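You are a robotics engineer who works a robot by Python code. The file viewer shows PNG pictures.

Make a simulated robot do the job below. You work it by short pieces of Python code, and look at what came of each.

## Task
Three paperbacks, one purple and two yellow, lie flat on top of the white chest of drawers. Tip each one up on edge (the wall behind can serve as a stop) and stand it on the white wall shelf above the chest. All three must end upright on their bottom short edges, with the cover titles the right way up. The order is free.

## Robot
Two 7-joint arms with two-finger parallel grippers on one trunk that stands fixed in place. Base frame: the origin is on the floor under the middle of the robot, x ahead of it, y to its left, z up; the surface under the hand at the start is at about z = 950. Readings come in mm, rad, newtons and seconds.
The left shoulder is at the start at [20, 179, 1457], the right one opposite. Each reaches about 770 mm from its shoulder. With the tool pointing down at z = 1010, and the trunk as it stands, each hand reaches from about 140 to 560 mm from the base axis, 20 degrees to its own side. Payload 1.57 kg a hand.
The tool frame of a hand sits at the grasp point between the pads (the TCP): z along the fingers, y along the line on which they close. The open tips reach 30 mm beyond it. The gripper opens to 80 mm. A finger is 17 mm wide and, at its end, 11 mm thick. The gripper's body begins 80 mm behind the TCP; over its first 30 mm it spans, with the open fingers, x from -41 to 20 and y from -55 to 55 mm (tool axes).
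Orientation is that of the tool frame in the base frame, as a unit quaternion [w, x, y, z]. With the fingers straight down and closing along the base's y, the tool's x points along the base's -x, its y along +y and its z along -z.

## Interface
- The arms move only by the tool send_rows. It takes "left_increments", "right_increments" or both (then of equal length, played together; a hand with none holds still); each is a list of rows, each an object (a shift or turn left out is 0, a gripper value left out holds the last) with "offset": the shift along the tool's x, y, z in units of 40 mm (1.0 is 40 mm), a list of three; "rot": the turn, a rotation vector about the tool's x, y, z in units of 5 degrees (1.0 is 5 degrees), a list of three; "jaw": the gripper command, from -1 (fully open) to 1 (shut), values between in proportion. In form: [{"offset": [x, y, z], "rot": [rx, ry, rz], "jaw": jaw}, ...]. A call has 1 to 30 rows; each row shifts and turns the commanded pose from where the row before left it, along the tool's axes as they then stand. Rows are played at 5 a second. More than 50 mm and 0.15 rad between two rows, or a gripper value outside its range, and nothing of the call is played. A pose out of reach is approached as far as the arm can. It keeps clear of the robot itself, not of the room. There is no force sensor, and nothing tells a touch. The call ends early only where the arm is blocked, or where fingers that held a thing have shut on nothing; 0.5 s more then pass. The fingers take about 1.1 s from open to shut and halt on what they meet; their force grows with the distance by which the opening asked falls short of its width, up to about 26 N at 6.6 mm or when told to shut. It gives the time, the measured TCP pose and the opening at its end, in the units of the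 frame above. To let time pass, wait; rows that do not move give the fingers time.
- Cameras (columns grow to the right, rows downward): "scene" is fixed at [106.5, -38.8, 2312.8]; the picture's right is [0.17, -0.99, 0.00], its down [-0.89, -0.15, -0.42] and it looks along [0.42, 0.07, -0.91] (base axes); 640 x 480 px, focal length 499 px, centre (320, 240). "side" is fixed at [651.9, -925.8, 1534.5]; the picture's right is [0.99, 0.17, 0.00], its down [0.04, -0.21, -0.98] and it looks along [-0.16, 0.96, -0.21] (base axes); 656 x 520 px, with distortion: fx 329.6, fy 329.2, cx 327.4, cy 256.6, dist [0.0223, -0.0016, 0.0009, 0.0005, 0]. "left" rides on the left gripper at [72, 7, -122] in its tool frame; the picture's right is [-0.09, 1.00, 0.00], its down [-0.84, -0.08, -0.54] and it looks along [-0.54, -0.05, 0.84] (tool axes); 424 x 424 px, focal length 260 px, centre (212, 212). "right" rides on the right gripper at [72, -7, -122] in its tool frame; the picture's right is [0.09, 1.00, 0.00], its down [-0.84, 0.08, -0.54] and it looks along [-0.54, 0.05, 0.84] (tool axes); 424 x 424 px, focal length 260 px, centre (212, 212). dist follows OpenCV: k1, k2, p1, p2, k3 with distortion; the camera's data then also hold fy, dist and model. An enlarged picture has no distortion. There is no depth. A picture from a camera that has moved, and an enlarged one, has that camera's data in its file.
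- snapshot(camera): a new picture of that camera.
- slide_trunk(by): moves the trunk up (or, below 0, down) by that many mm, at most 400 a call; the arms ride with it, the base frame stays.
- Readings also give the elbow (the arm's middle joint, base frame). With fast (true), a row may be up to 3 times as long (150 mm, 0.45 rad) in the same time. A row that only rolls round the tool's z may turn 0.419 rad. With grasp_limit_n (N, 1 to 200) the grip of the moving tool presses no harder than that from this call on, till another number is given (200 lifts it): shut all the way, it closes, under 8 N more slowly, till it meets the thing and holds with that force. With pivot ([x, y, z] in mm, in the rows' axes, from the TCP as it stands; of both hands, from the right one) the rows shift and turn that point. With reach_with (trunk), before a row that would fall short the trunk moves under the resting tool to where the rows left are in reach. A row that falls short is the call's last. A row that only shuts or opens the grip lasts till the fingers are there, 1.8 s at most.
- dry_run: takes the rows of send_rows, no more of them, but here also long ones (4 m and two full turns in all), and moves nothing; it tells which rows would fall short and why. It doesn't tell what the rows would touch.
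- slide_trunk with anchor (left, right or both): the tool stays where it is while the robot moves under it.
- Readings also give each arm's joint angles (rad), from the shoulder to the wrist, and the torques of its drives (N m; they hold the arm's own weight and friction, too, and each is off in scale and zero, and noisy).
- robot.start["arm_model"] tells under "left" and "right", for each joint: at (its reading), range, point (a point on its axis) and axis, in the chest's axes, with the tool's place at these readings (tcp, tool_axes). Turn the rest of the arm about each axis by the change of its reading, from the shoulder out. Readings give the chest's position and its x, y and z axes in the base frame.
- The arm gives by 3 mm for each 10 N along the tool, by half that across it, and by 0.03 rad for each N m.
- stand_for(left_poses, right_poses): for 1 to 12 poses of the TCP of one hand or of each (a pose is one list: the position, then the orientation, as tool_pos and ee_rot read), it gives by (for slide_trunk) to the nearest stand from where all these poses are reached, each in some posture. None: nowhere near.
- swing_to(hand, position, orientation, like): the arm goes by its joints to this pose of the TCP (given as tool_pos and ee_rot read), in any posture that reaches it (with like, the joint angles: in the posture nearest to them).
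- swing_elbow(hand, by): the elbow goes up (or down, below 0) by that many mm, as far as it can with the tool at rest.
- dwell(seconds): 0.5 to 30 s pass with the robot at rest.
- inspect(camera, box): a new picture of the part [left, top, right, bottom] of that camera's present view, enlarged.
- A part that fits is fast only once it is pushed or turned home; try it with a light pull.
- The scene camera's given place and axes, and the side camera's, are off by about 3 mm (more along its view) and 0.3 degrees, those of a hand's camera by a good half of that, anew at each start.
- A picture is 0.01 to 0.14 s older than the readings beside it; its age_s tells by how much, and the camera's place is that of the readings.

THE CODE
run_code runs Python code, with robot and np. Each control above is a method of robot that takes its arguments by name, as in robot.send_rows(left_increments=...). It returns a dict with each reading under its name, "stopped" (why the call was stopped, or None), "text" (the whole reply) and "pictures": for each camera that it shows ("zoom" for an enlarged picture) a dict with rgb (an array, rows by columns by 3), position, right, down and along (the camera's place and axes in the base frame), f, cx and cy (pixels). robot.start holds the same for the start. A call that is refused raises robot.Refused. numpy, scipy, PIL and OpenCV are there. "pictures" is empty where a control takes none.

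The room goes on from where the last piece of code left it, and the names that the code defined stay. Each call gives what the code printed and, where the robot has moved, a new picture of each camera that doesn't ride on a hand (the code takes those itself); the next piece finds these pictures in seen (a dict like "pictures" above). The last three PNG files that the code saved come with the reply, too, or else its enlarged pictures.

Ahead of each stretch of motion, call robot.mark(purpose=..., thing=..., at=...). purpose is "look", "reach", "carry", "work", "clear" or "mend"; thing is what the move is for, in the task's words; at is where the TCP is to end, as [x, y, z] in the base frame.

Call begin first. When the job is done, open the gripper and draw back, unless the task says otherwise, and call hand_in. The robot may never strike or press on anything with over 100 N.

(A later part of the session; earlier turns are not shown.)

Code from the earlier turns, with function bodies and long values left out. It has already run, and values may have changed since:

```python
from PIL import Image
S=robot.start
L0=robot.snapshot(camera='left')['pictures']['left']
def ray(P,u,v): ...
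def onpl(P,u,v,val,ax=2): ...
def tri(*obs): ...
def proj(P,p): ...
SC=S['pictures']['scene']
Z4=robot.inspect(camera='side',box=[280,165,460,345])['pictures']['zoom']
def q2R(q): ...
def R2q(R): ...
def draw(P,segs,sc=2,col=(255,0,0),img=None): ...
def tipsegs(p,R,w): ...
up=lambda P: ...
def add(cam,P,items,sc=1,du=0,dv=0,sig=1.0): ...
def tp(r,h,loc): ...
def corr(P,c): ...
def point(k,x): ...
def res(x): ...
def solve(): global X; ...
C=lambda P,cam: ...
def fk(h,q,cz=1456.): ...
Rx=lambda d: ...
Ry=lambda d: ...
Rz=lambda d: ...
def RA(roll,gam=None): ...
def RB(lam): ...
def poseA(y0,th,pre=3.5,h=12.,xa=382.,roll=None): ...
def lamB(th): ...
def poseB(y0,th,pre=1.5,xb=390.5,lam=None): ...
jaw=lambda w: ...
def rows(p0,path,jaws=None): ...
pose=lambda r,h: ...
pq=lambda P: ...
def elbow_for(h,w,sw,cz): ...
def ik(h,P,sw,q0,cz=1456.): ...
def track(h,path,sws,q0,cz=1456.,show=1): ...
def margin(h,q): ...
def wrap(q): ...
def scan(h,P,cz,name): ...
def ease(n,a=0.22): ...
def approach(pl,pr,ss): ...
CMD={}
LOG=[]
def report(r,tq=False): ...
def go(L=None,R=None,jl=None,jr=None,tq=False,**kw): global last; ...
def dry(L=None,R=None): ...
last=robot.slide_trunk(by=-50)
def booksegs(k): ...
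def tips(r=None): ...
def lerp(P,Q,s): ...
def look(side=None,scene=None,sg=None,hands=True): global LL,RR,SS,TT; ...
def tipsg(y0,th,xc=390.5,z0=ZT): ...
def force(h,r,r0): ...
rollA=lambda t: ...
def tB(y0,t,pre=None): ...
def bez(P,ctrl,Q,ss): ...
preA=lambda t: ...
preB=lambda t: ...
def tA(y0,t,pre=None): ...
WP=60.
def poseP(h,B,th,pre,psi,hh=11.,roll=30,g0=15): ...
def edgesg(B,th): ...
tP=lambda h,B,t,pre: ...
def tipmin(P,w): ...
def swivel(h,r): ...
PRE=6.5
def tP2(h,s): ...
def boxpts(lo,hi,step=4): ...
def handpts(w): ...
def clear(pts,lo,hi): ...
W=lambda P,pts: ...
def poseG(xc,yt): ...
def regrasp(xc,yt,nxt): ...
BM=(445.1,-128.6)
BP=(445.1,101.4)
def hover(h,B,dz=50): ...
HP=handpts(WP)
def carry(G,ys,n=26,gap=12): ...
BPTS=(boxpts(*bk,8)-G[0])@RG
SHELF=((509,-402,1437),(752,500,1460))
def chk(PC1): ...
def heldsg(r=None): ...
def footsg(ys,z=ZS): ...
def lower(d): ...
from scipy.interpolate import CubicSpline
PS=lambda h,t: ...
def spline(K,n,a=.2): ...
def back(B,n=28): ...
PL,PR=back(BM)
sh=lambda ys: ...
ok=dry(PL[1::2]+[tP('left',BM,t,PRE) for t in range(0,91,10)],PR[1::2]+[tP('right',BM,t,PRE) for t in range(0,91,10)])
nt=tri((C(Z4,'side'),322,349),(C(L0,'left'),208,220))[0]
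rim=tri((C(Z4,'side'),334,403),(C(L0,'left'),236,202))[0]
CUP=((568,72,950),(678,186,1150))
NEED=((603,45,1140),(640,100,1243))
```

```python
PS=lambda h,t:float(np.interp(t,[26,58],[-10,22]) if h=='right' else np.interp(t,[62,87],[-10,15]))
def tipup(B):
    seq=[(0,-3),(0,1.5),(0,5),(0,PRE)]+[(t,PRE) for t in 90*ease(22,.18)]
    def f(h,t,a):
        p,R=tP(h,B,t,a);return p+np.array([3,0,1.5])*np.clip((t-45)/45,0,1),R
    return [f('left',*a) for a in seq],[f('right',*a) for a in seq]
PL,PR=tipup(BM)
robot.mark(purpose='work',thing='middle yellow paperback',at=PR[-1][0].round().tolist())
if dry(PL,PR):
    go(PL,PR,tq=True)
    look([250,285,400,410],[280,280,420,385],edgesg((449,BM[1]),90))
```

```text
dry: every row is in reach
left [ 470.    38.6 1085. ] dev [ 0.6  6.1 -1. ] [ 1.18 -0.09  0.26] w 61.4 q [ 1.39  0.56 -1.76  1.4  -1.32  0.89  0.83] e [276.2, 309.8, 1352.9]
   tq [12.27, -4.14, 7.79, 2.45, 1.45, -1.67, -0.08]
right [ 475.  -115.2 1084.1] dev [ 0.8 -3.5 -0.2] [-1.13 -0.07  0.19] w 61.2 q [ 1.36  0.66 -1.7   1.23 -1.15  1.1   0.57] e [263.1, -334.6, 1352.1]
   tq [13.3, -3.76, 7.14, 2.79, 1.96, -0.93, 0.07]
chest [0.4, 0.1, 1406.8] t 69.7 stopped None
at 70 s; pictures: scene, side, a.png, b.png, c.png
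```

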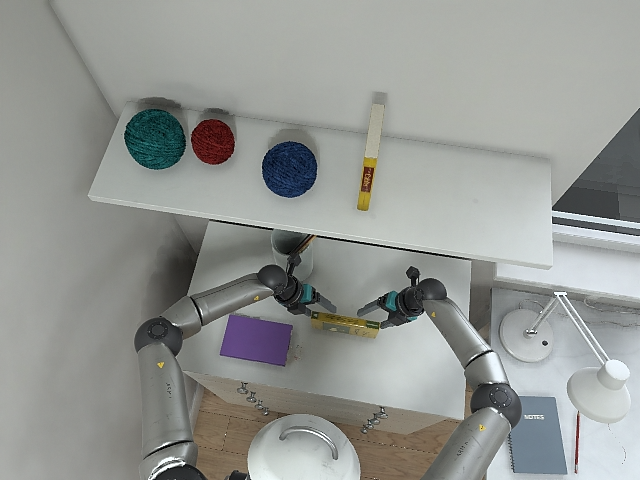

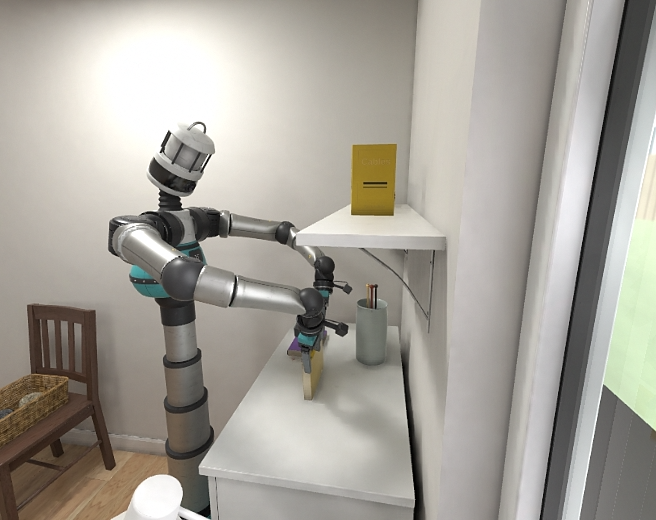

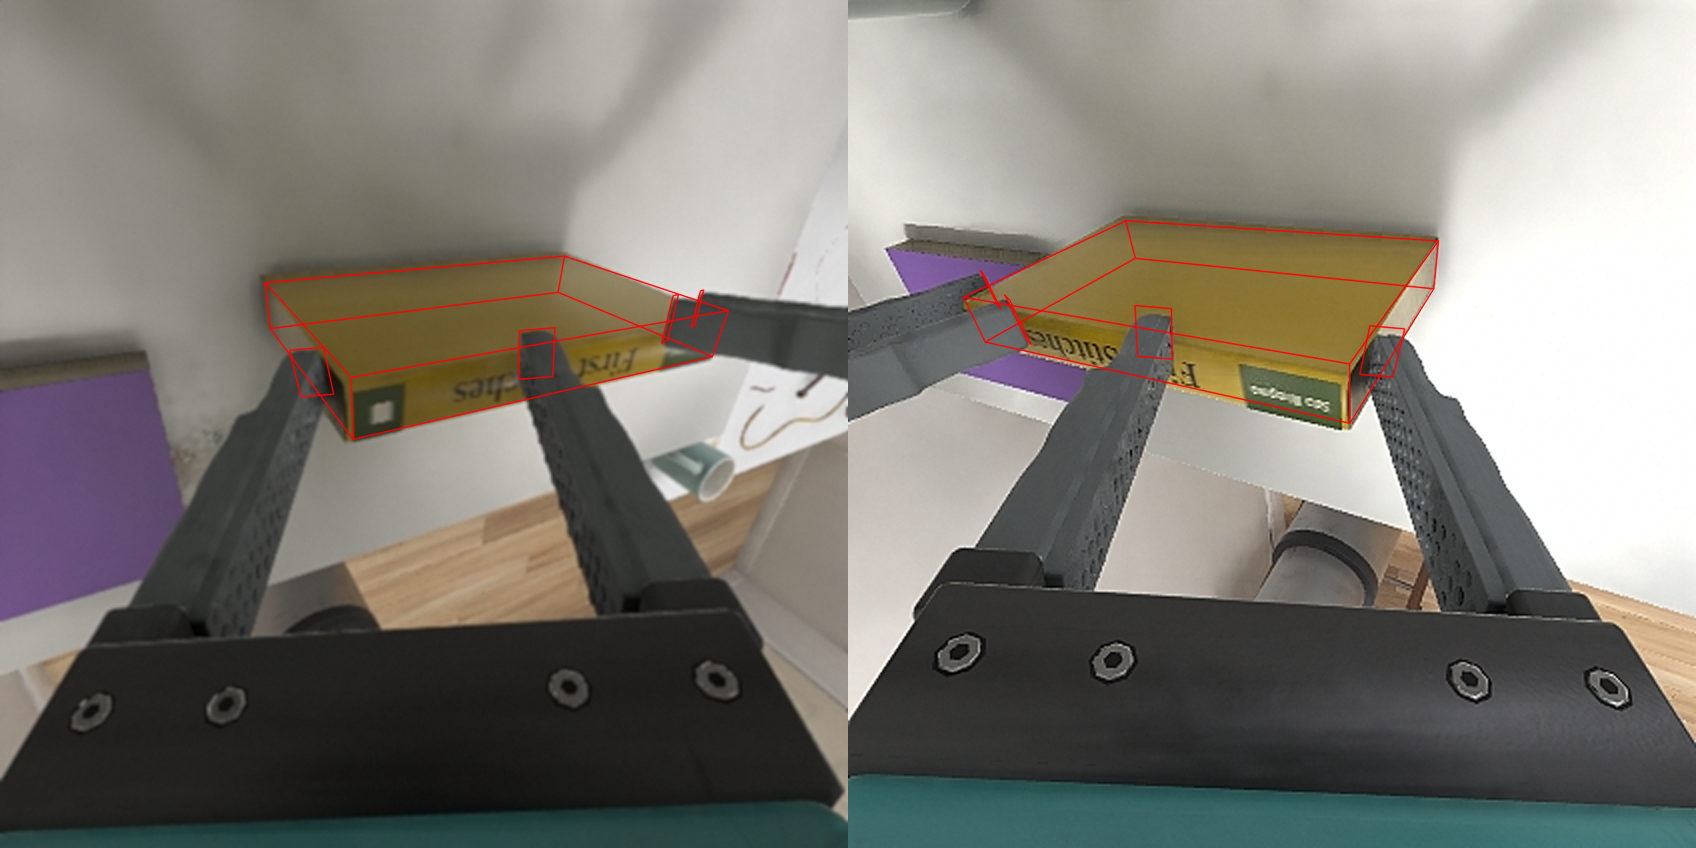

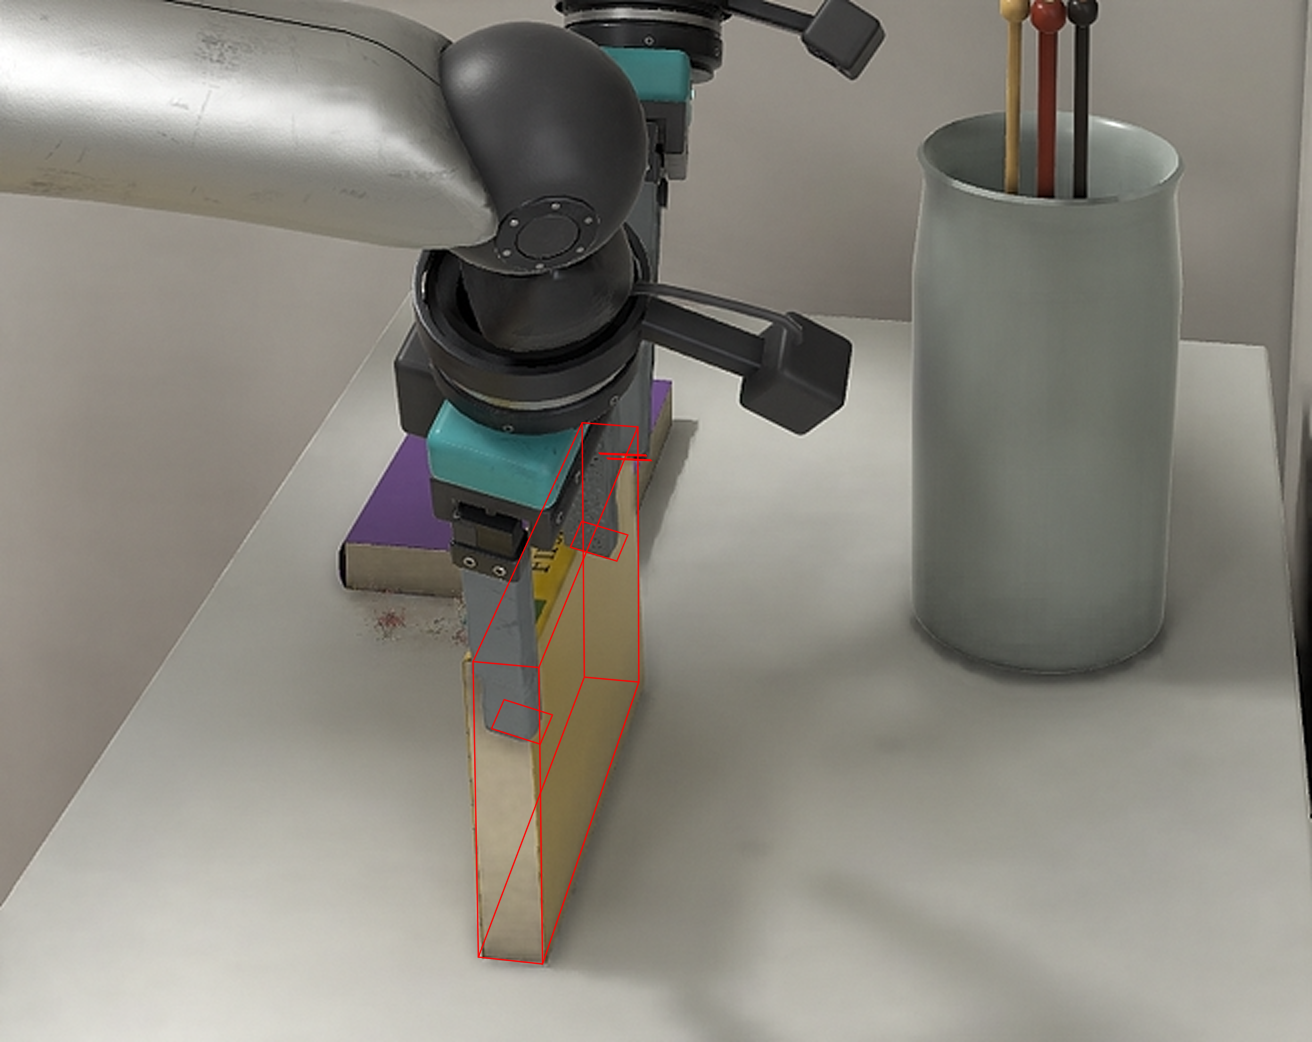

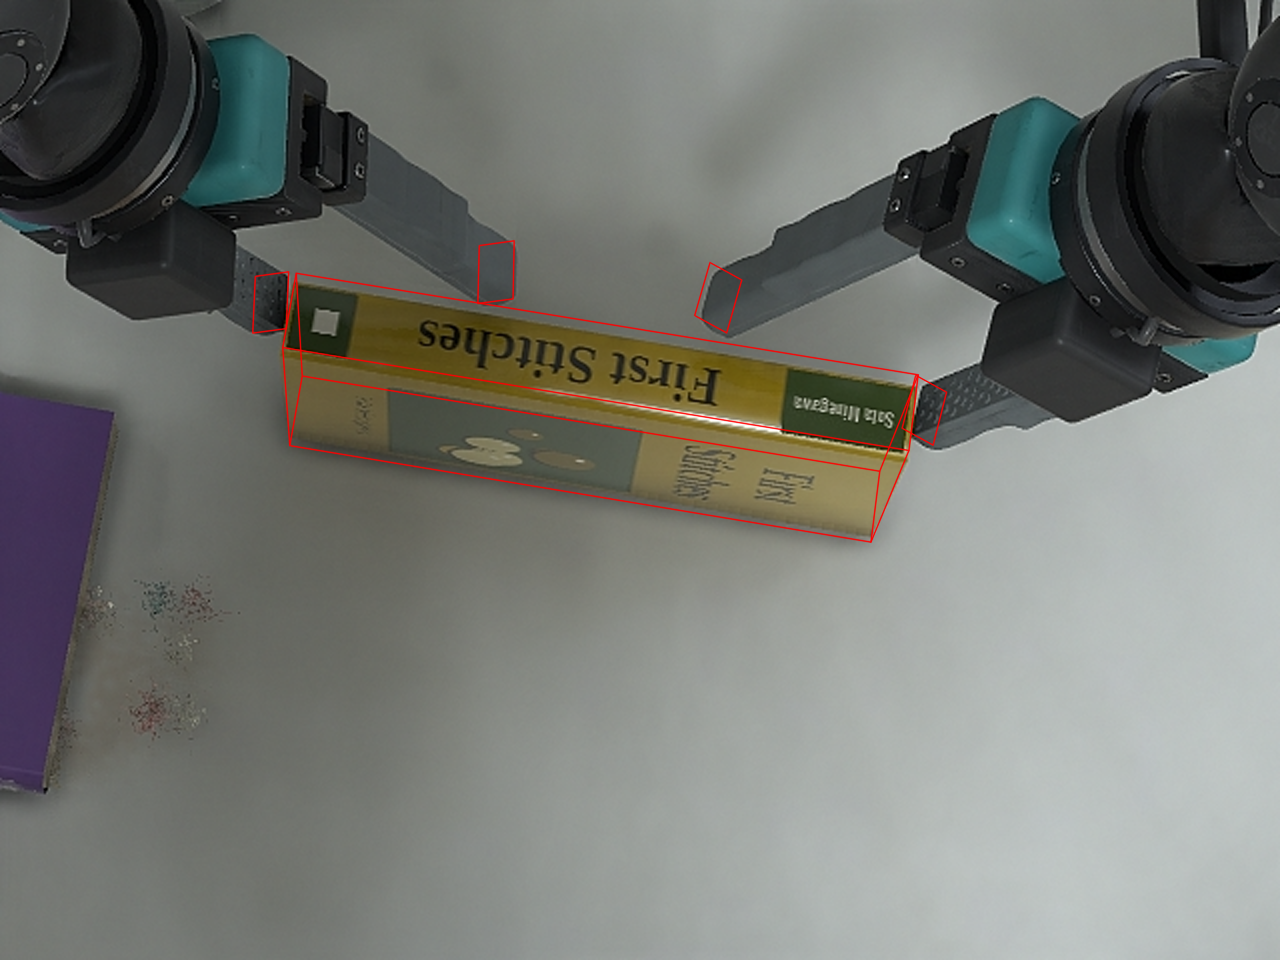

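```python
wy=[onpl(C(SC,'scene'),u,v,750,0)[1] for u,v in((52,5),(85,62),(112,110))];print('left wall y',np.round(wy))
print('elbow radius',42/498.7*((np.array(S['left_elbow'])-SC['position'])@SC['along']))
xc,yt=460.,-128.2
PL,PR=regrasp(xc,yt,hover('left',BP))
bk=((xc-11,yt,950),(xc+11,yt+178,1062));G=poseG(xc,yt)
cr=[round(clear(W(P,HP),*bk)) for P in PR];cl=[round(clear(W(P,HP),*bk)) for P in PL];cc=[round(min(clear(W(P,HP),*CUP),clear(W(P,HP),*NEED))) for P in PL]
print(cr,cl,cc,max(np.linalg.norm(x['rot']) for x in rows(CMD['right'],PR))*5)
PC2=carry(G,-120,28);chk(PC2);print('to book 1',min(clear(W(P,np.vstack([HP,BPTS])),*sh(-40)) for P in PC2))
ok=dry(PL[1::2]+[PL[-1]]*14,PR[1::2]+PC2[1::2])
if ok and min(wy)>540 and min(cr[3:]+cl[3:])>=7 and min(cc)>10:
    robot.mark(purpose='reach',thing='middle yellow paperback',at=G[0].round().tolist())
    go(PL,PR,tq=True)
    look(None,[280,280,420,385],edgesg((xc-11,yt),90))
```

```text
left wall y [548. 548. 551.]
elbow radius 47.895291638259486
[0, 1, 6, 10, 11, 10, 10, 11, 11, 11, 11, 12, 14, 16, 18, 19, 19, 19, 19, 19, 19, 19] [0, 0, 5, 11, 16, 24, 27, 29, 30, 36, 45, 59, 76, 95, 114, 134, 152, 168, 182, 192, 198, 200] [20, 20, 21, 25, 30, 36, 43, 50, 58, 68, 82, 97, 113, 129, 147, 165, 179, 190, 199, 206, 210, 212] 7.170686099996454
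book-shelf [376, 370, 355, 330, 297, 260, 225, 191, 160, 134, 115, 95, 67, 37, 36, 48, 54, 51, 36, 36, 54, 56, 47, 34, 22, 15, 12, 12]
hand-shelf [169, 163, 148, 123, 89, 62, 56, 64, 72, 65, 65, 77, 86, 81, 82, 89, 103, 122, 138, 151, 158, 157, 148, 135, 123, 116, 113, 113]
low [951, 957, 972, 995, 1021, 1047, 1072, 1097] D [481, 478, 473, 462, 444, 422, 400, 380, 364, 353, 345, 340, 338, 339, 342, 348, 358, 372, 390, 408, 428, 449, 467, 481, 490, 494, 496, 496]
max step 38.21402818008444 7.430340557275569
to book 1 22.991101272518577
dry: every row is in reach
left [ 346.1  277.9 1051.9] dev [ 1.9 -0.1  0.5] [ 0.07  0.11 -0.05] w 59.9 q [ 1.16  1.48 -1.85  1.92 -1.27  0.36  0.06] e [67.6, 470.9, 1376.7]
   tq [4.64, 4.54, 4.58, 1.13, 0.22, -0.39, -0.18]
right [ 458.6  -72.6 1031.9] dev [-1.4  0.6  0.9] [-0.   -0.08  0.31] w 60.0 q [ 1.34  0.59 -1.89  1.3  -1.11  0.79  2.  ] e [267.6, -320.4, 1336.2]
   tq [13.87, 0.27, 5.06, 0.22, 0.2, -0.06, 0.03]
chest [-0.1, 0.9, 1408.6] t 74.4 stopped None
at 74 s; pictures: scene, side, a.png, c.png
```

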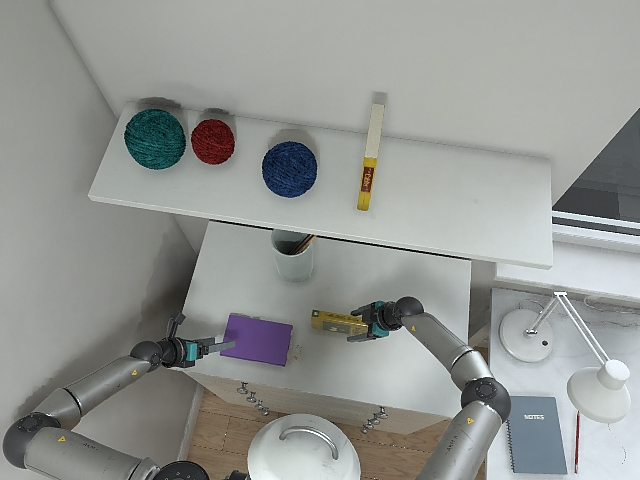

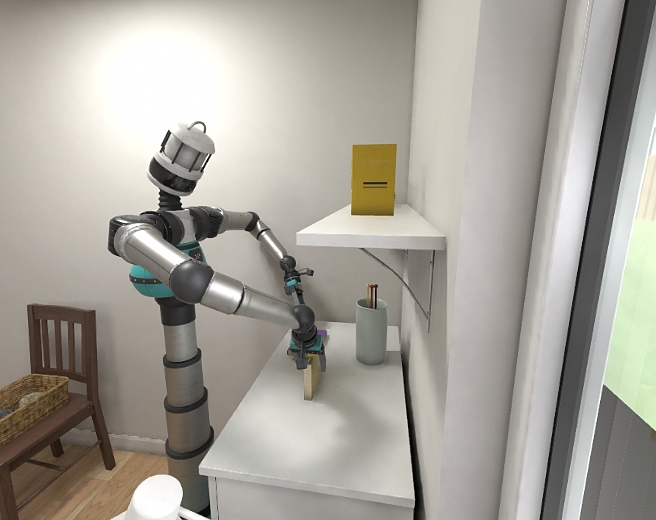

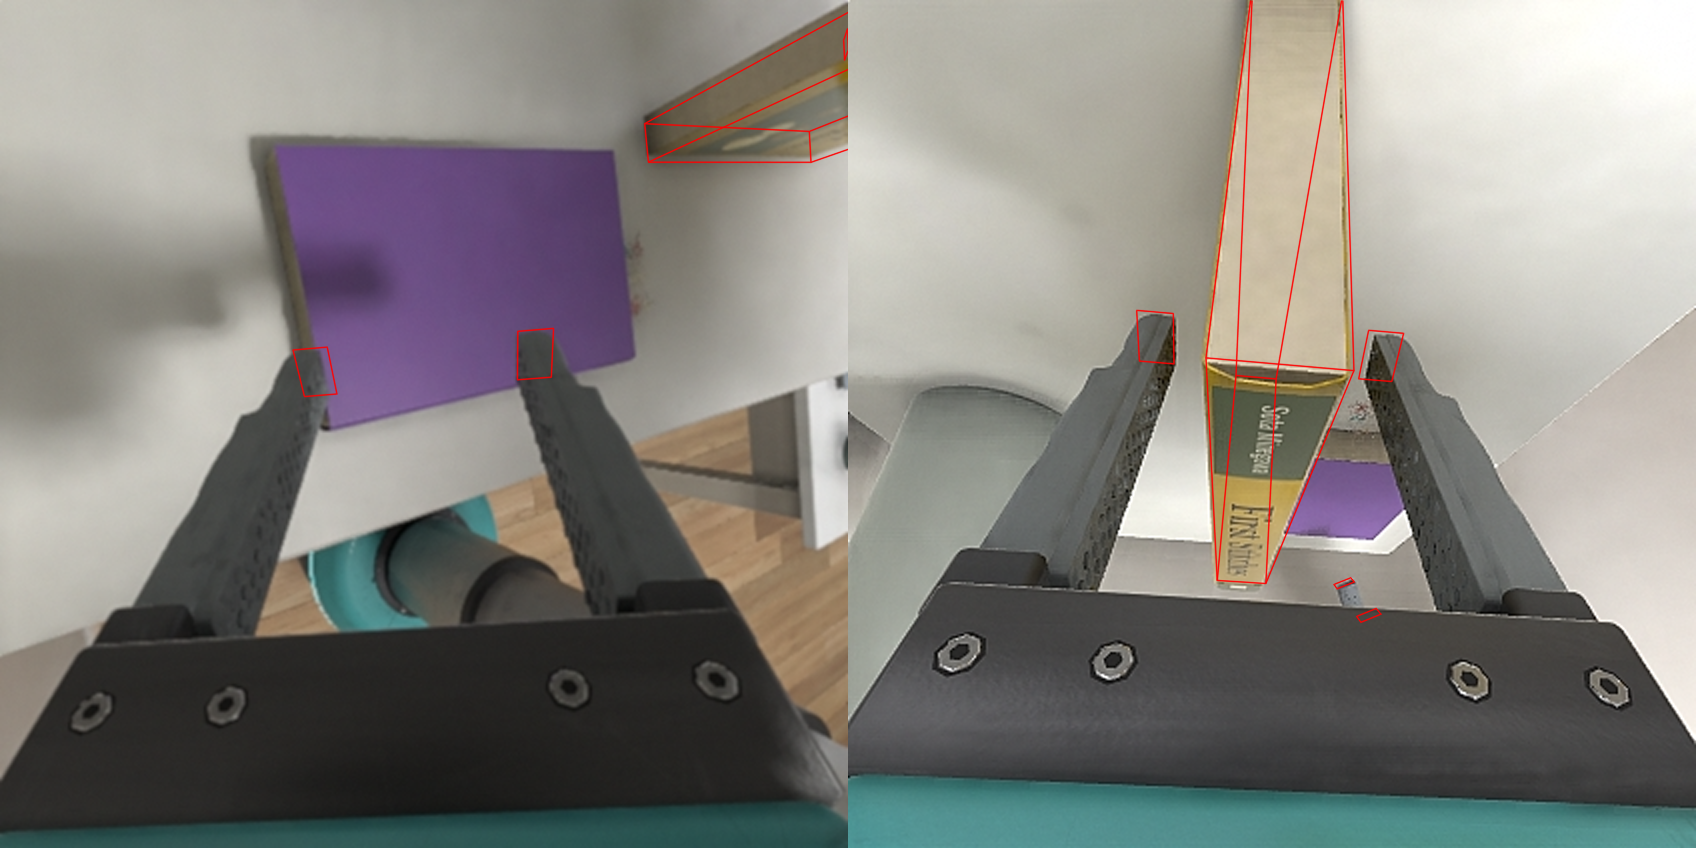

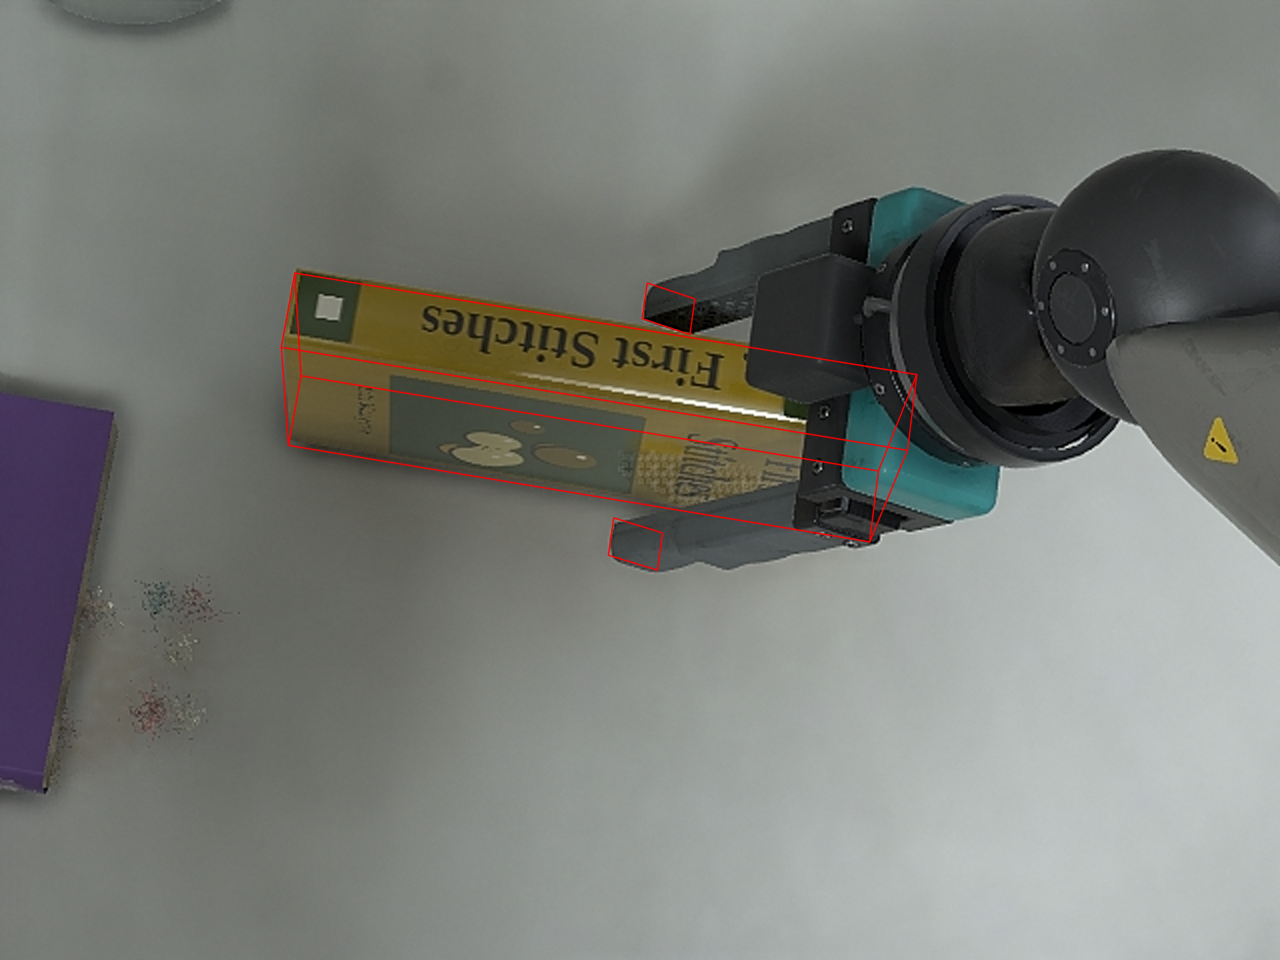

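```python
go(None,[G],jr=1.0)
RG1=robot.snapshot(camera='right')['pictures']['right']['rgb']
if 16<last['right_width']<24 and dry(None,PC2):
    robot.mark(purpose='carry',thing='middle yellow paperback',at=[598,-120,1580])
    go(None,PC2,tq=True)
look([305,130,435,235],None,heldsg()+footsg(-120))
Image.fromarray(np.hstack([RG1,RR['rgb']])).resize((1696,848),Image.BICUBIC).save('a.png')
```

```text
left [ 346.   277.9 1052. ] dev [ 1.8 -0.1  0.6] [ 0.1   0.13 -0.05] w 59.9 q [ 1.16  1.48 -1.85  1.92 -1.27  0.36  0.06] e [67.6, 470.9, 1376.7]
right [ 458.9  -72.5 1032.3] dev [-1.1  0.7  1.3] [-0.   -0.24  0.27] w 21.9 q [ 1.34  0.59 -1.89  1.3  -1.11  0.78  2.  ] e [267.6, -320.4, 1336.2]
chest [-0.1, 0.9, 1408.6] t 75.4 stopped None
dry: every row is in reach
left [ 346.4  278.  1051.9] dev [ 2.2 -0.   0.5] [ 0.1   0.13 -0.05] w 59.9 q [ 1.16  1.48 -1.84  1.92 -1.27  0.37  0.06] e [65.5, 466.0, 1379.8]
   tq [4.73, 3.79, 4.44, 0.94, 0.19, -0.35, -0.18]
right [ 597.7 -120.1 1594.6] dev [-0.3 -0.1 -0.4] [-0.02  0.1   0.26] w 21.8 q [ 2.32  0.44 -1.77  1.19 -1.71  1.17  0.8 ] e [225.7, -279.8, 1588.7]
   tq [13.63, -0.34, 5.06, -2.61, -1.08, -0.91, 0.05]
chest [-1.0, -0.6, 1406.6] t 81.2 stopped None
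at 81 s; pictures: scene, side, b.png, a.png
```

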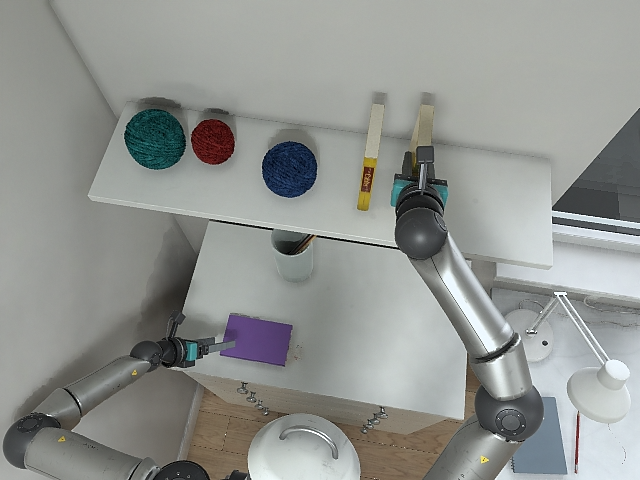

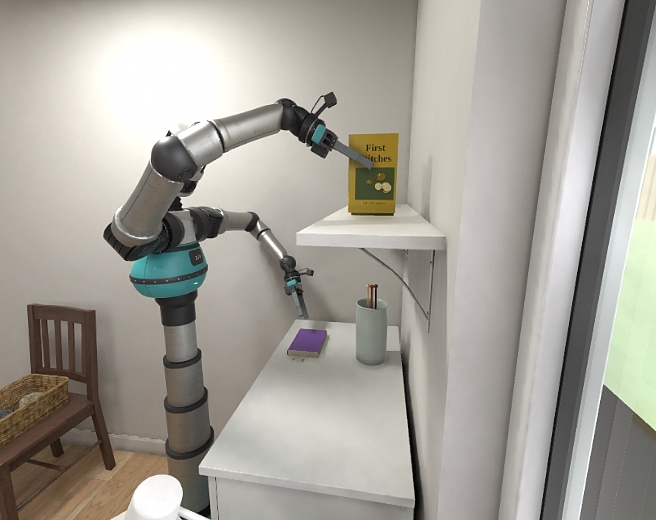

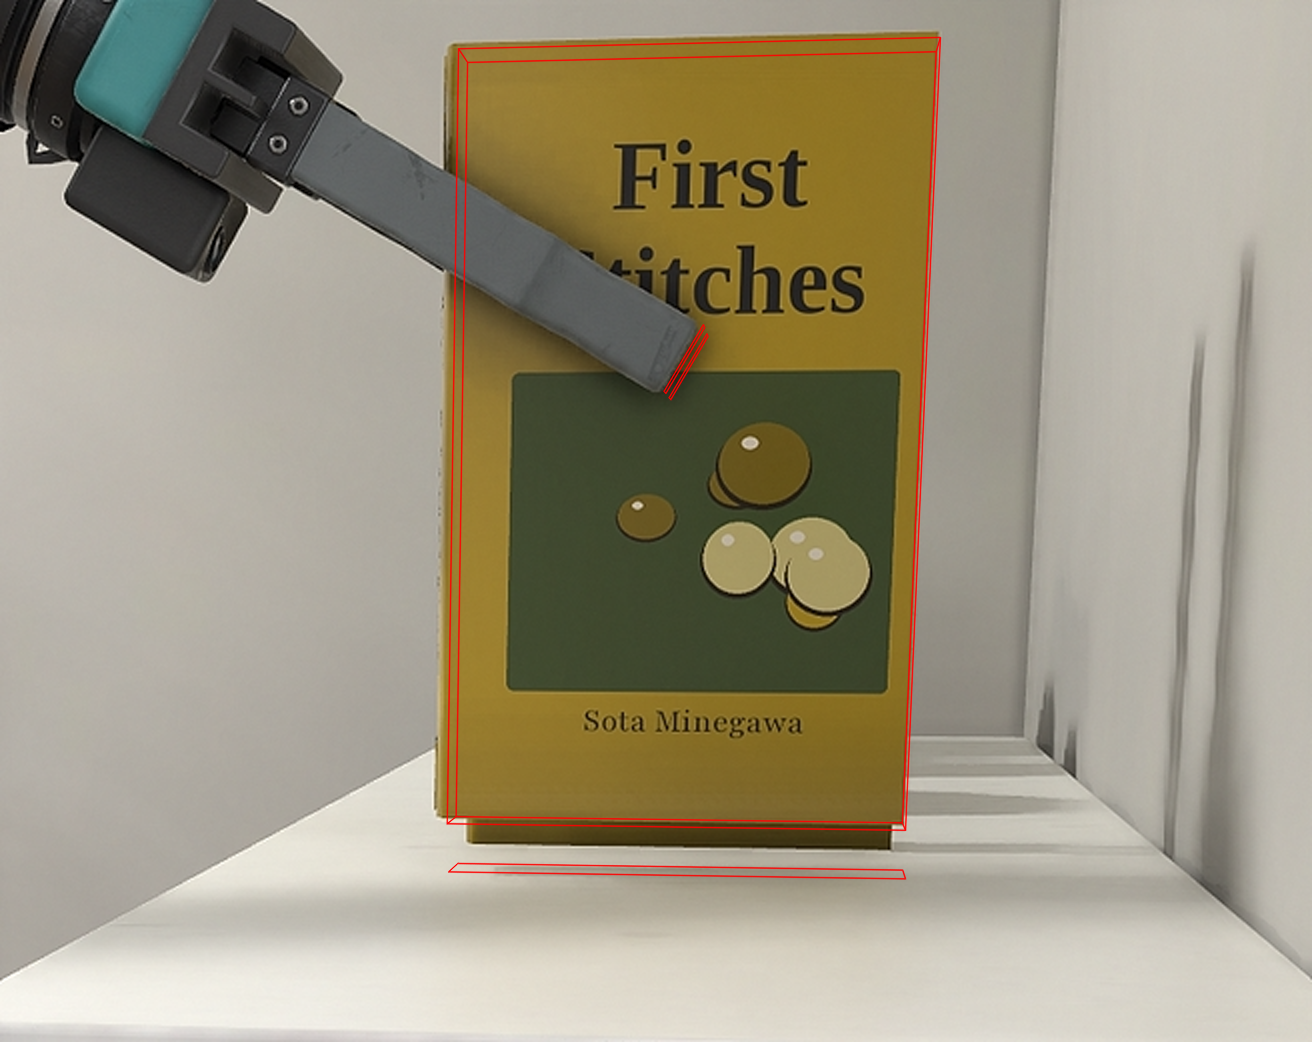

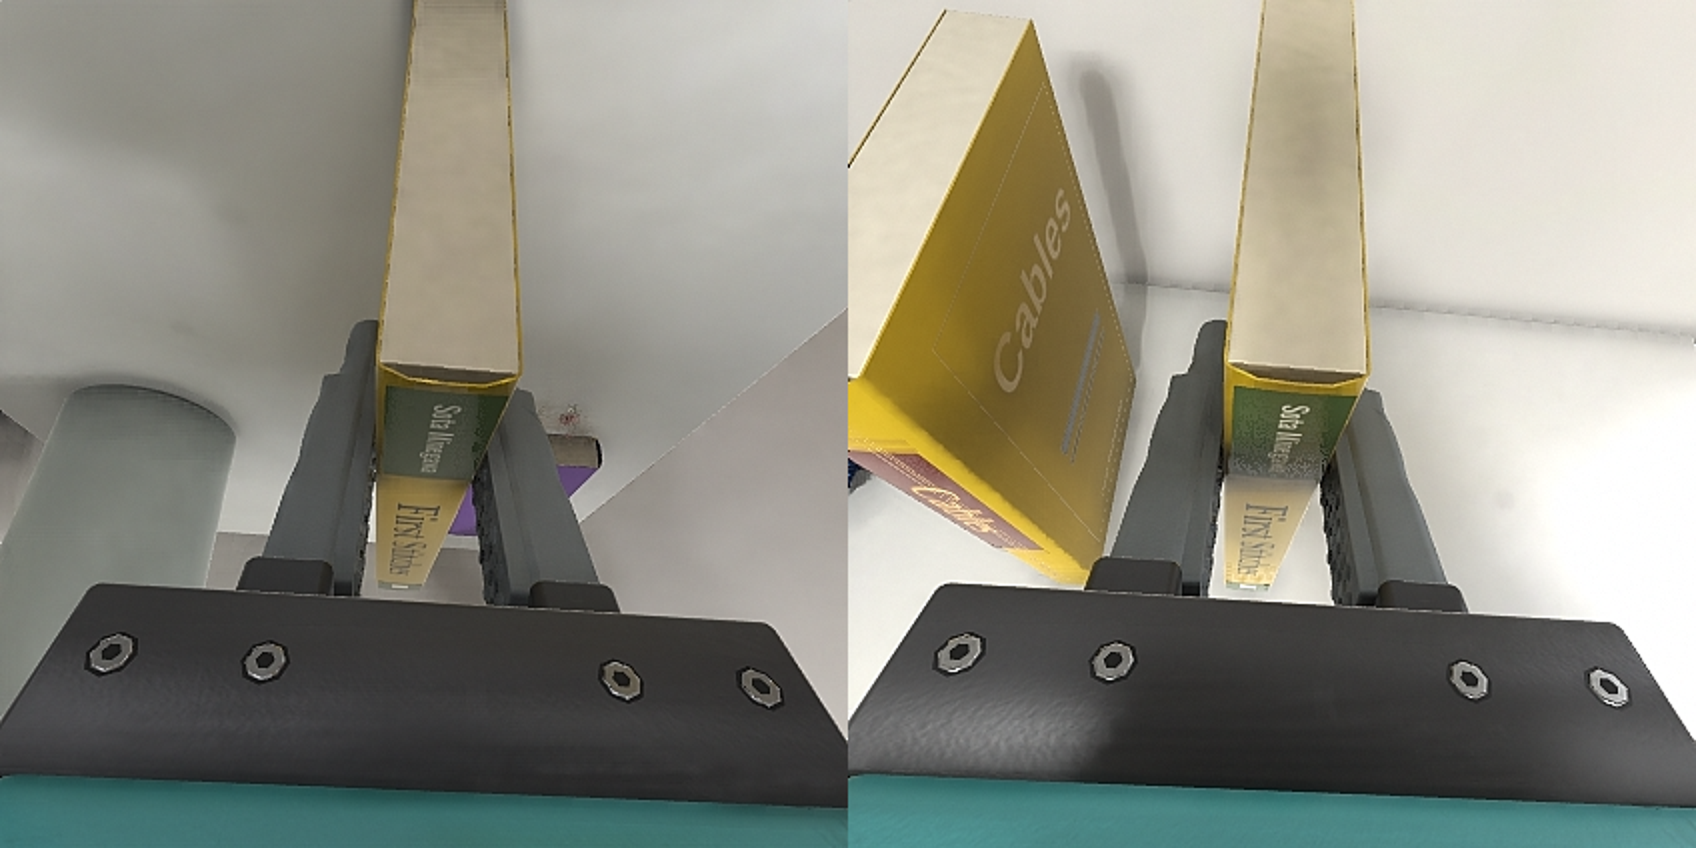

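```python
lower(16.2);fz=force('right',LOG[-1],LOG[-2])[2]
PS=lambda h,t:float(np.interp(t,[26,58],[-10,22]) if h=='left' else np.interp(t,[62,87],[-10,15]))
PL,PR=back(BP,29)
c1=[round(clear(W(P,HP),*SHELF)) for P in PR];c2=[round(min(clear(W(P,HP),*sh(y)) for y in(-40,-120))) for P in PR];print(c1,c2)
ok=dry(PL[0::2]+[tP('left',BP,t,PRE) for t in range(0,91,10)],PR[0::2]+[tP('right',BP,t,PRE) for t in range(0,91,10)])
if fz<-3 and ok and min(c1)>25 and min(c2)>15:
    robot.mark(purpose='clear',thing='middle yellow paperback',at=[513,-120,1583])
    P=CMD['right'];go(None,[(P[0]+[0,0,.5],P[1]),(P[0]+[0,0,1],P[1]),(P[0]+[0,0,1],P[1])],jr=[jaw(24),jaw(36),jaw(WP)])
    if last['right_width']>55:
        robot.mark(purpose='reach',thing='purple paperback',at=PR[-1][0].round().tolist())
        go(PL,PR,tq=True)
    look([250,295,360,385],[185,280,325,385],edgesg(BP,0))
```

```text
left [ 346.   277.9 1052. ] dev [ 1.8 -0.1  0.6] [ 0.1   0.13 -0.05] w 59.9 q [ 1.16  1.48 -1.84  1.92 -1.27  0.37  0.06] e [65.5, 466.0, 1379.8]
   tq [4.89, 3.76, 4.65, 1.11, 0.13, -0.41, -0.16]
right [ 596.5 -120.3 1581.5] dev [-1.5 -0.3  2.7] [-0.11 -0.26  0.2 ] w 21.8 q [ 2.31  0.46 -1.78  1.25 -1.74  1.15  0.84] e [227.9, -283.9, 1583.7]
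   tq [10.99, -0.54, 4.1, -1.74, -0.01, 0.03, 0.07]
chest [-1.5, -0.6, 1406.7] t 82.4 stopped None
push [-3.3  0.  -5.1]
[97, 97, 99, 102, 103, 95, 78, 61, 53, 49, 55, 67, 84, 106, 95, 92, 95, 104, 120, 138, 157, 179, 206, 234, 260, 279, 290, 294, 295] [19, 19, 18, 19, 20, 41, 64, 83, 98, 107, 116, 130, 147, 159, 154, 151, 157, 168, 186, 204, 222, 243, 267, 294, 318, 336, 347, 351, 352]
dry: every row is in reach
left [ 346.1  277.9 1052. ] dev [ 1.9 -0.1  0.6] [ 0.1   0.13 -0.05] w 59.9 q [ 1.16  1.48 -1.84  1.92 -1.27  0.37  0.06] e [63.6, 466.9, 1378.4]
right [ 597.2 -119.7 1580.3] dev [-0.8  0.3  0.5] [-0.11 -0.    0.2 ] w 59.9 q [ 2.3   0.47 -1.78  1.25 -1.74  1.15  0.85] e [225.8, -285.7, 1584.5]
chest [-1.4, -0.6, 1406.6] t 83.6 stopped None
left [ 344.9  273.4 1001.2] dev [ 0.7 -0.6 -0.2] [ 0.07  0.11 -0.05] w 59.9 q [ 1.03  1.37 -1.85  1.8  -1.11  0.24 -0.14] e [89.2, 455.2, 1356.5]
   tq [6.03, 5.46, 4.17, 1.3, 0.03, -0.18, -0.1]
right [ 342.2  108.2 1003.4] dev [-2.   1.4  2. ] [-0.2  -0.14  0.07] w 59.9 q [ 1.22  0.26 -2.08  1.83 -2.84  0.82  2.24] e [285.3, -226.4, 1295.9]
   tq [11.39, -0.54, 5.41, 1.9, -0.45, 0.01, -0.04]
chest [-1.4, -0.6, 1406.3] t 89.9 stopped None
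at 90 s; pictures: scene, side, a.png, b.png, c.png
```

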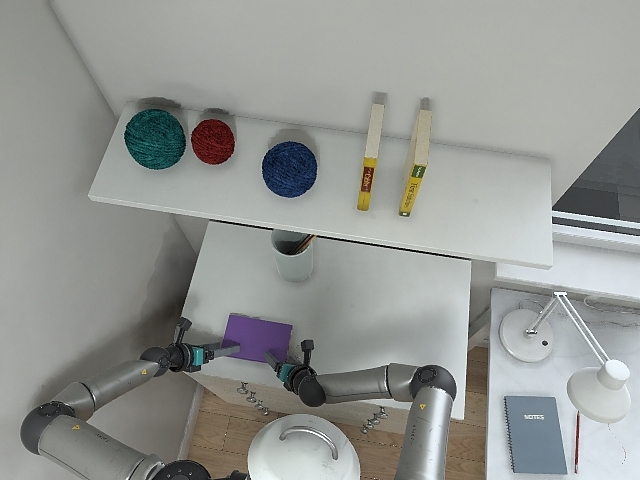

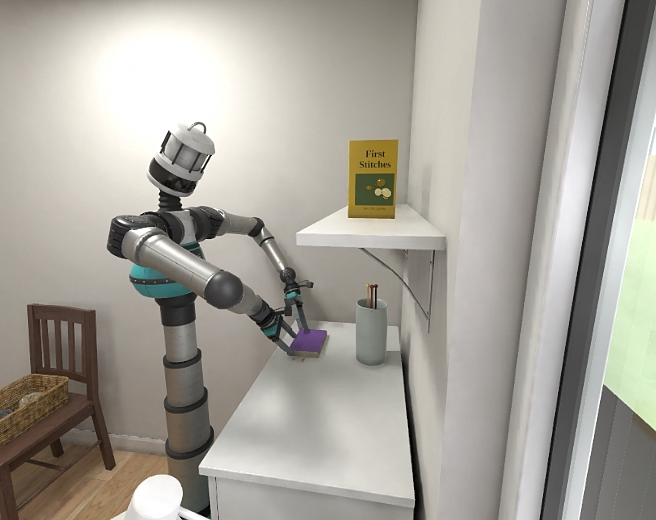

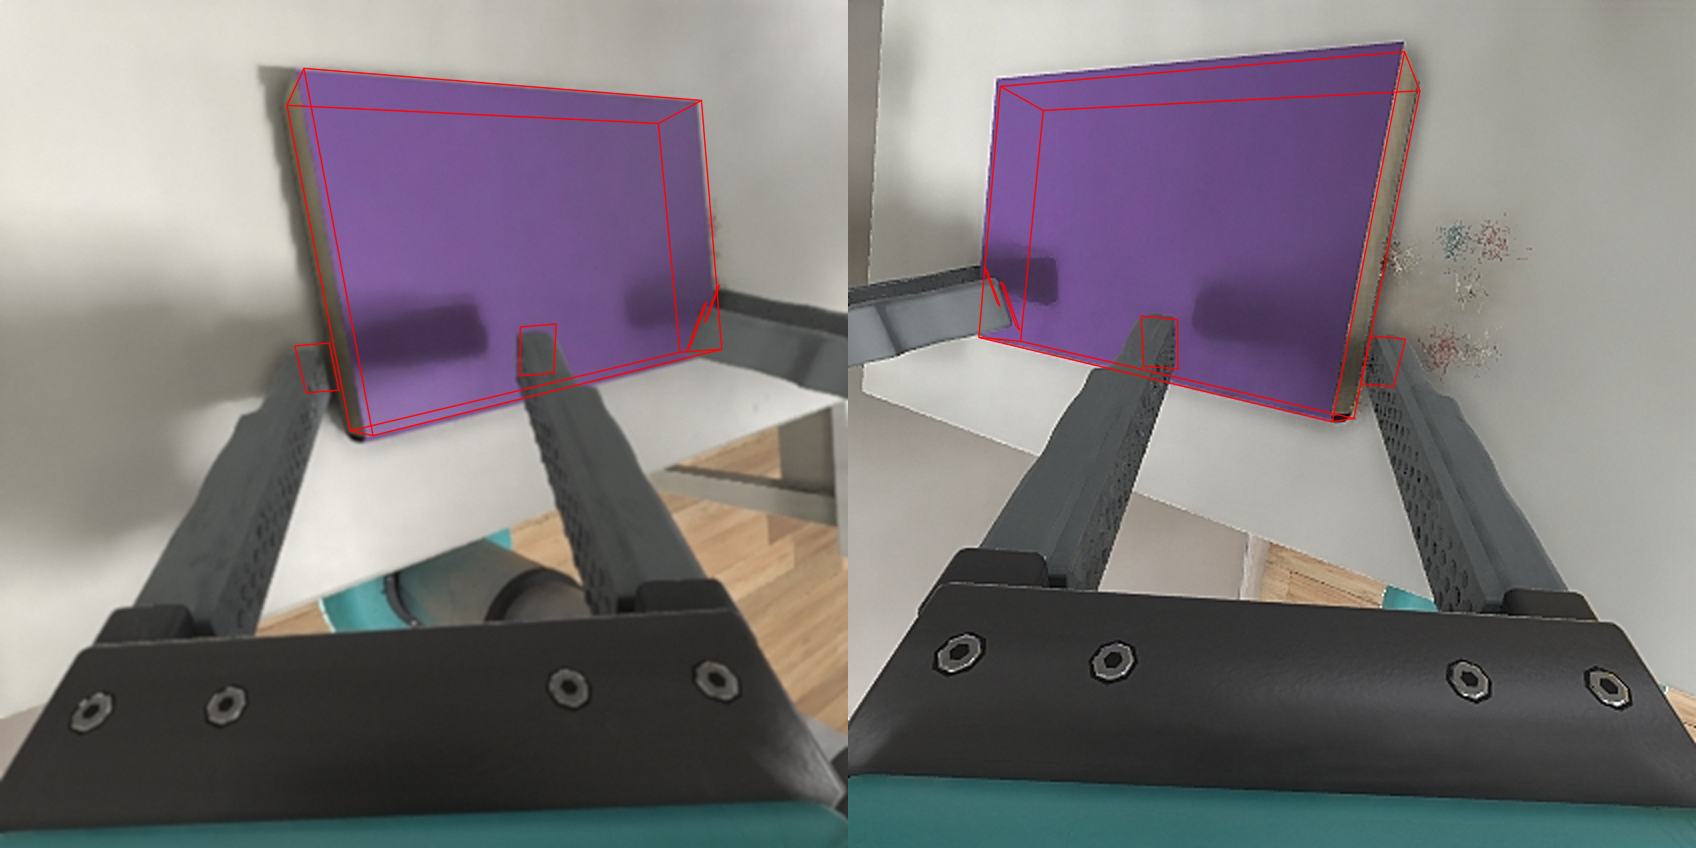

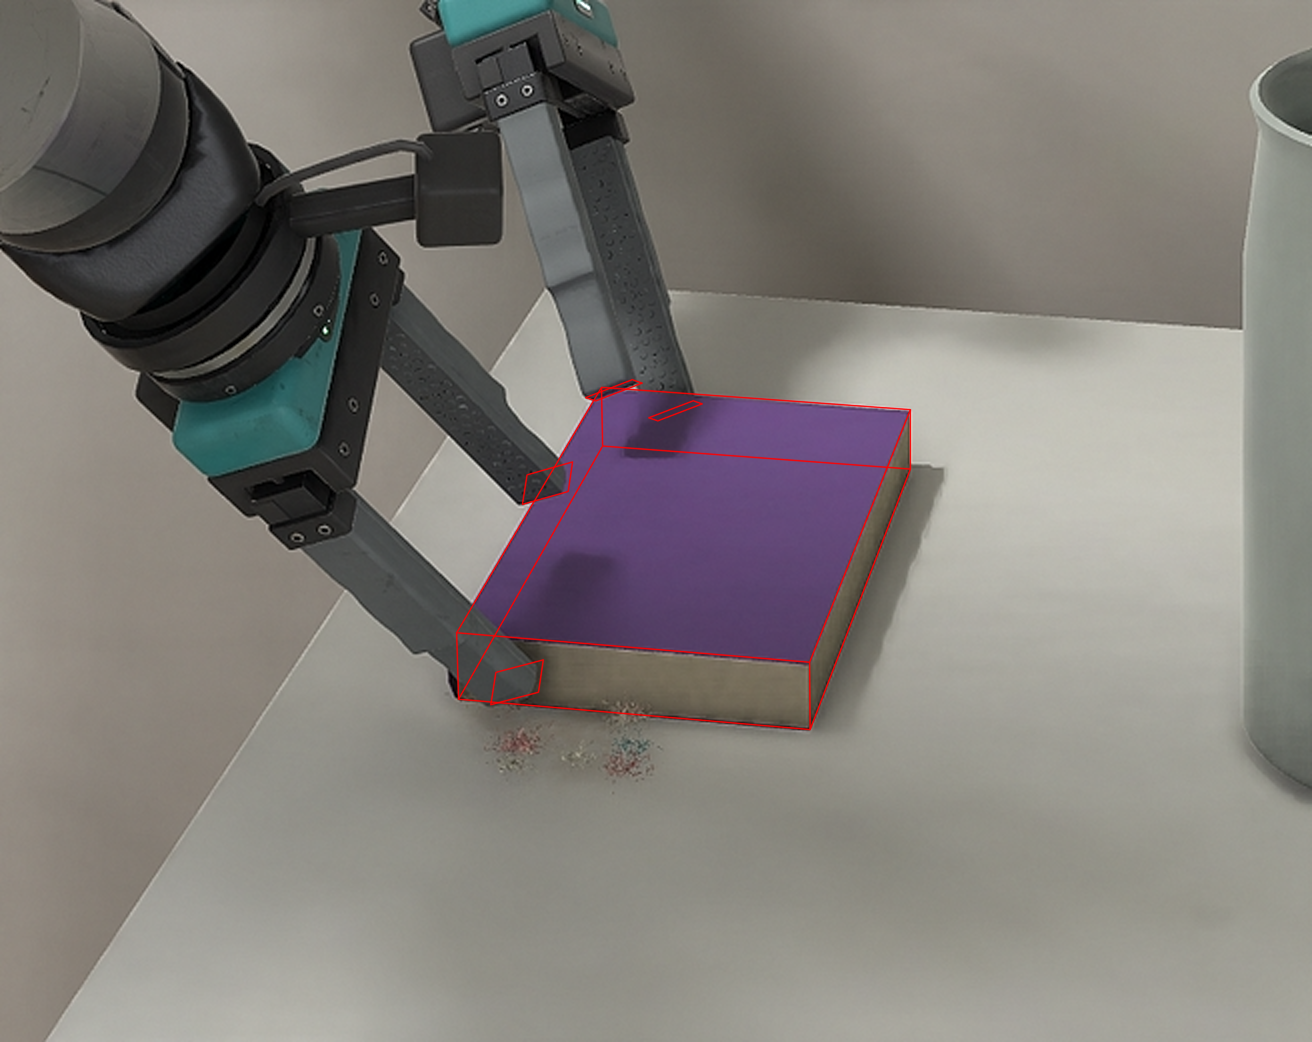

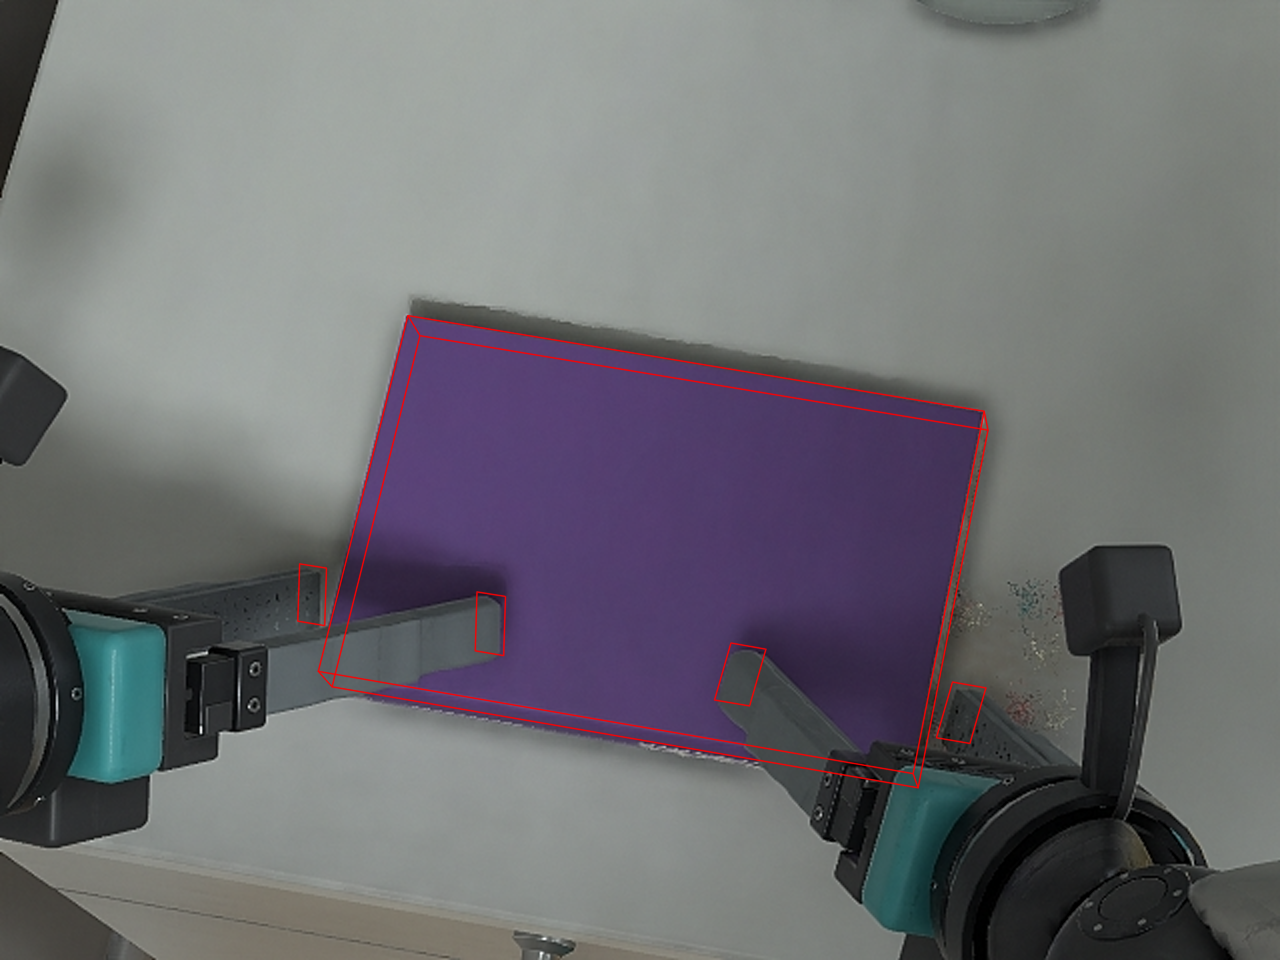

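```python
PS=lambda h,t:float(np.interp(t,[30,59],[-7,22]) if h=='left' else np.interp(t,[64,86],[-7,15]))
PL,PR=tipup(BP)
PL[0]=poseP('left',BP,0,-3,-8.5,hh=10);PR[0]=poseP('right',BP,0,-3,-8.5,hh=10)
robot.mark(purpose='work',thing='purple paperback',at=PR[-1][0].round().tolist())
if dry(PL,PR):
    go(PL,PR,tq=True)
    look([270,265,410,380],[200,265,340,370],edgesg((449,BP[1]),90))
```

```text
dry: every row is in reach
left [ 474.2  268.5 1083.2] dev [-0.   6.  -1.1] [ 1.22  0.33 -0.06] w 61.6 q [ 1.41  0.8  -1.83  0.94 -0.92  1.26  0.12] e [240.6, 368.6, 1361.9]
   tq [11.68, -3.24, 5.89, 1.65, 2.25, 0.1, -0.09]
right [ 469.5  113.  1087. ] dev [ 0.1 -5.3  1. ] [-0.83 -0.    0.24] w 61.0 q [ 1.48  0.11 -1.94  1.14 -1.18  0.77  0.99] e [310.3, -184.7, 1370.3]
   tq [13.16, -4.96, 7.07, 1.25, 0.91, -1.54, 0.12]
chest [-0.5, 0.5, 1407.0] t 95.4 stopped None
at 95 s; pictures: scene, side, a.png, b.png, c.png
```

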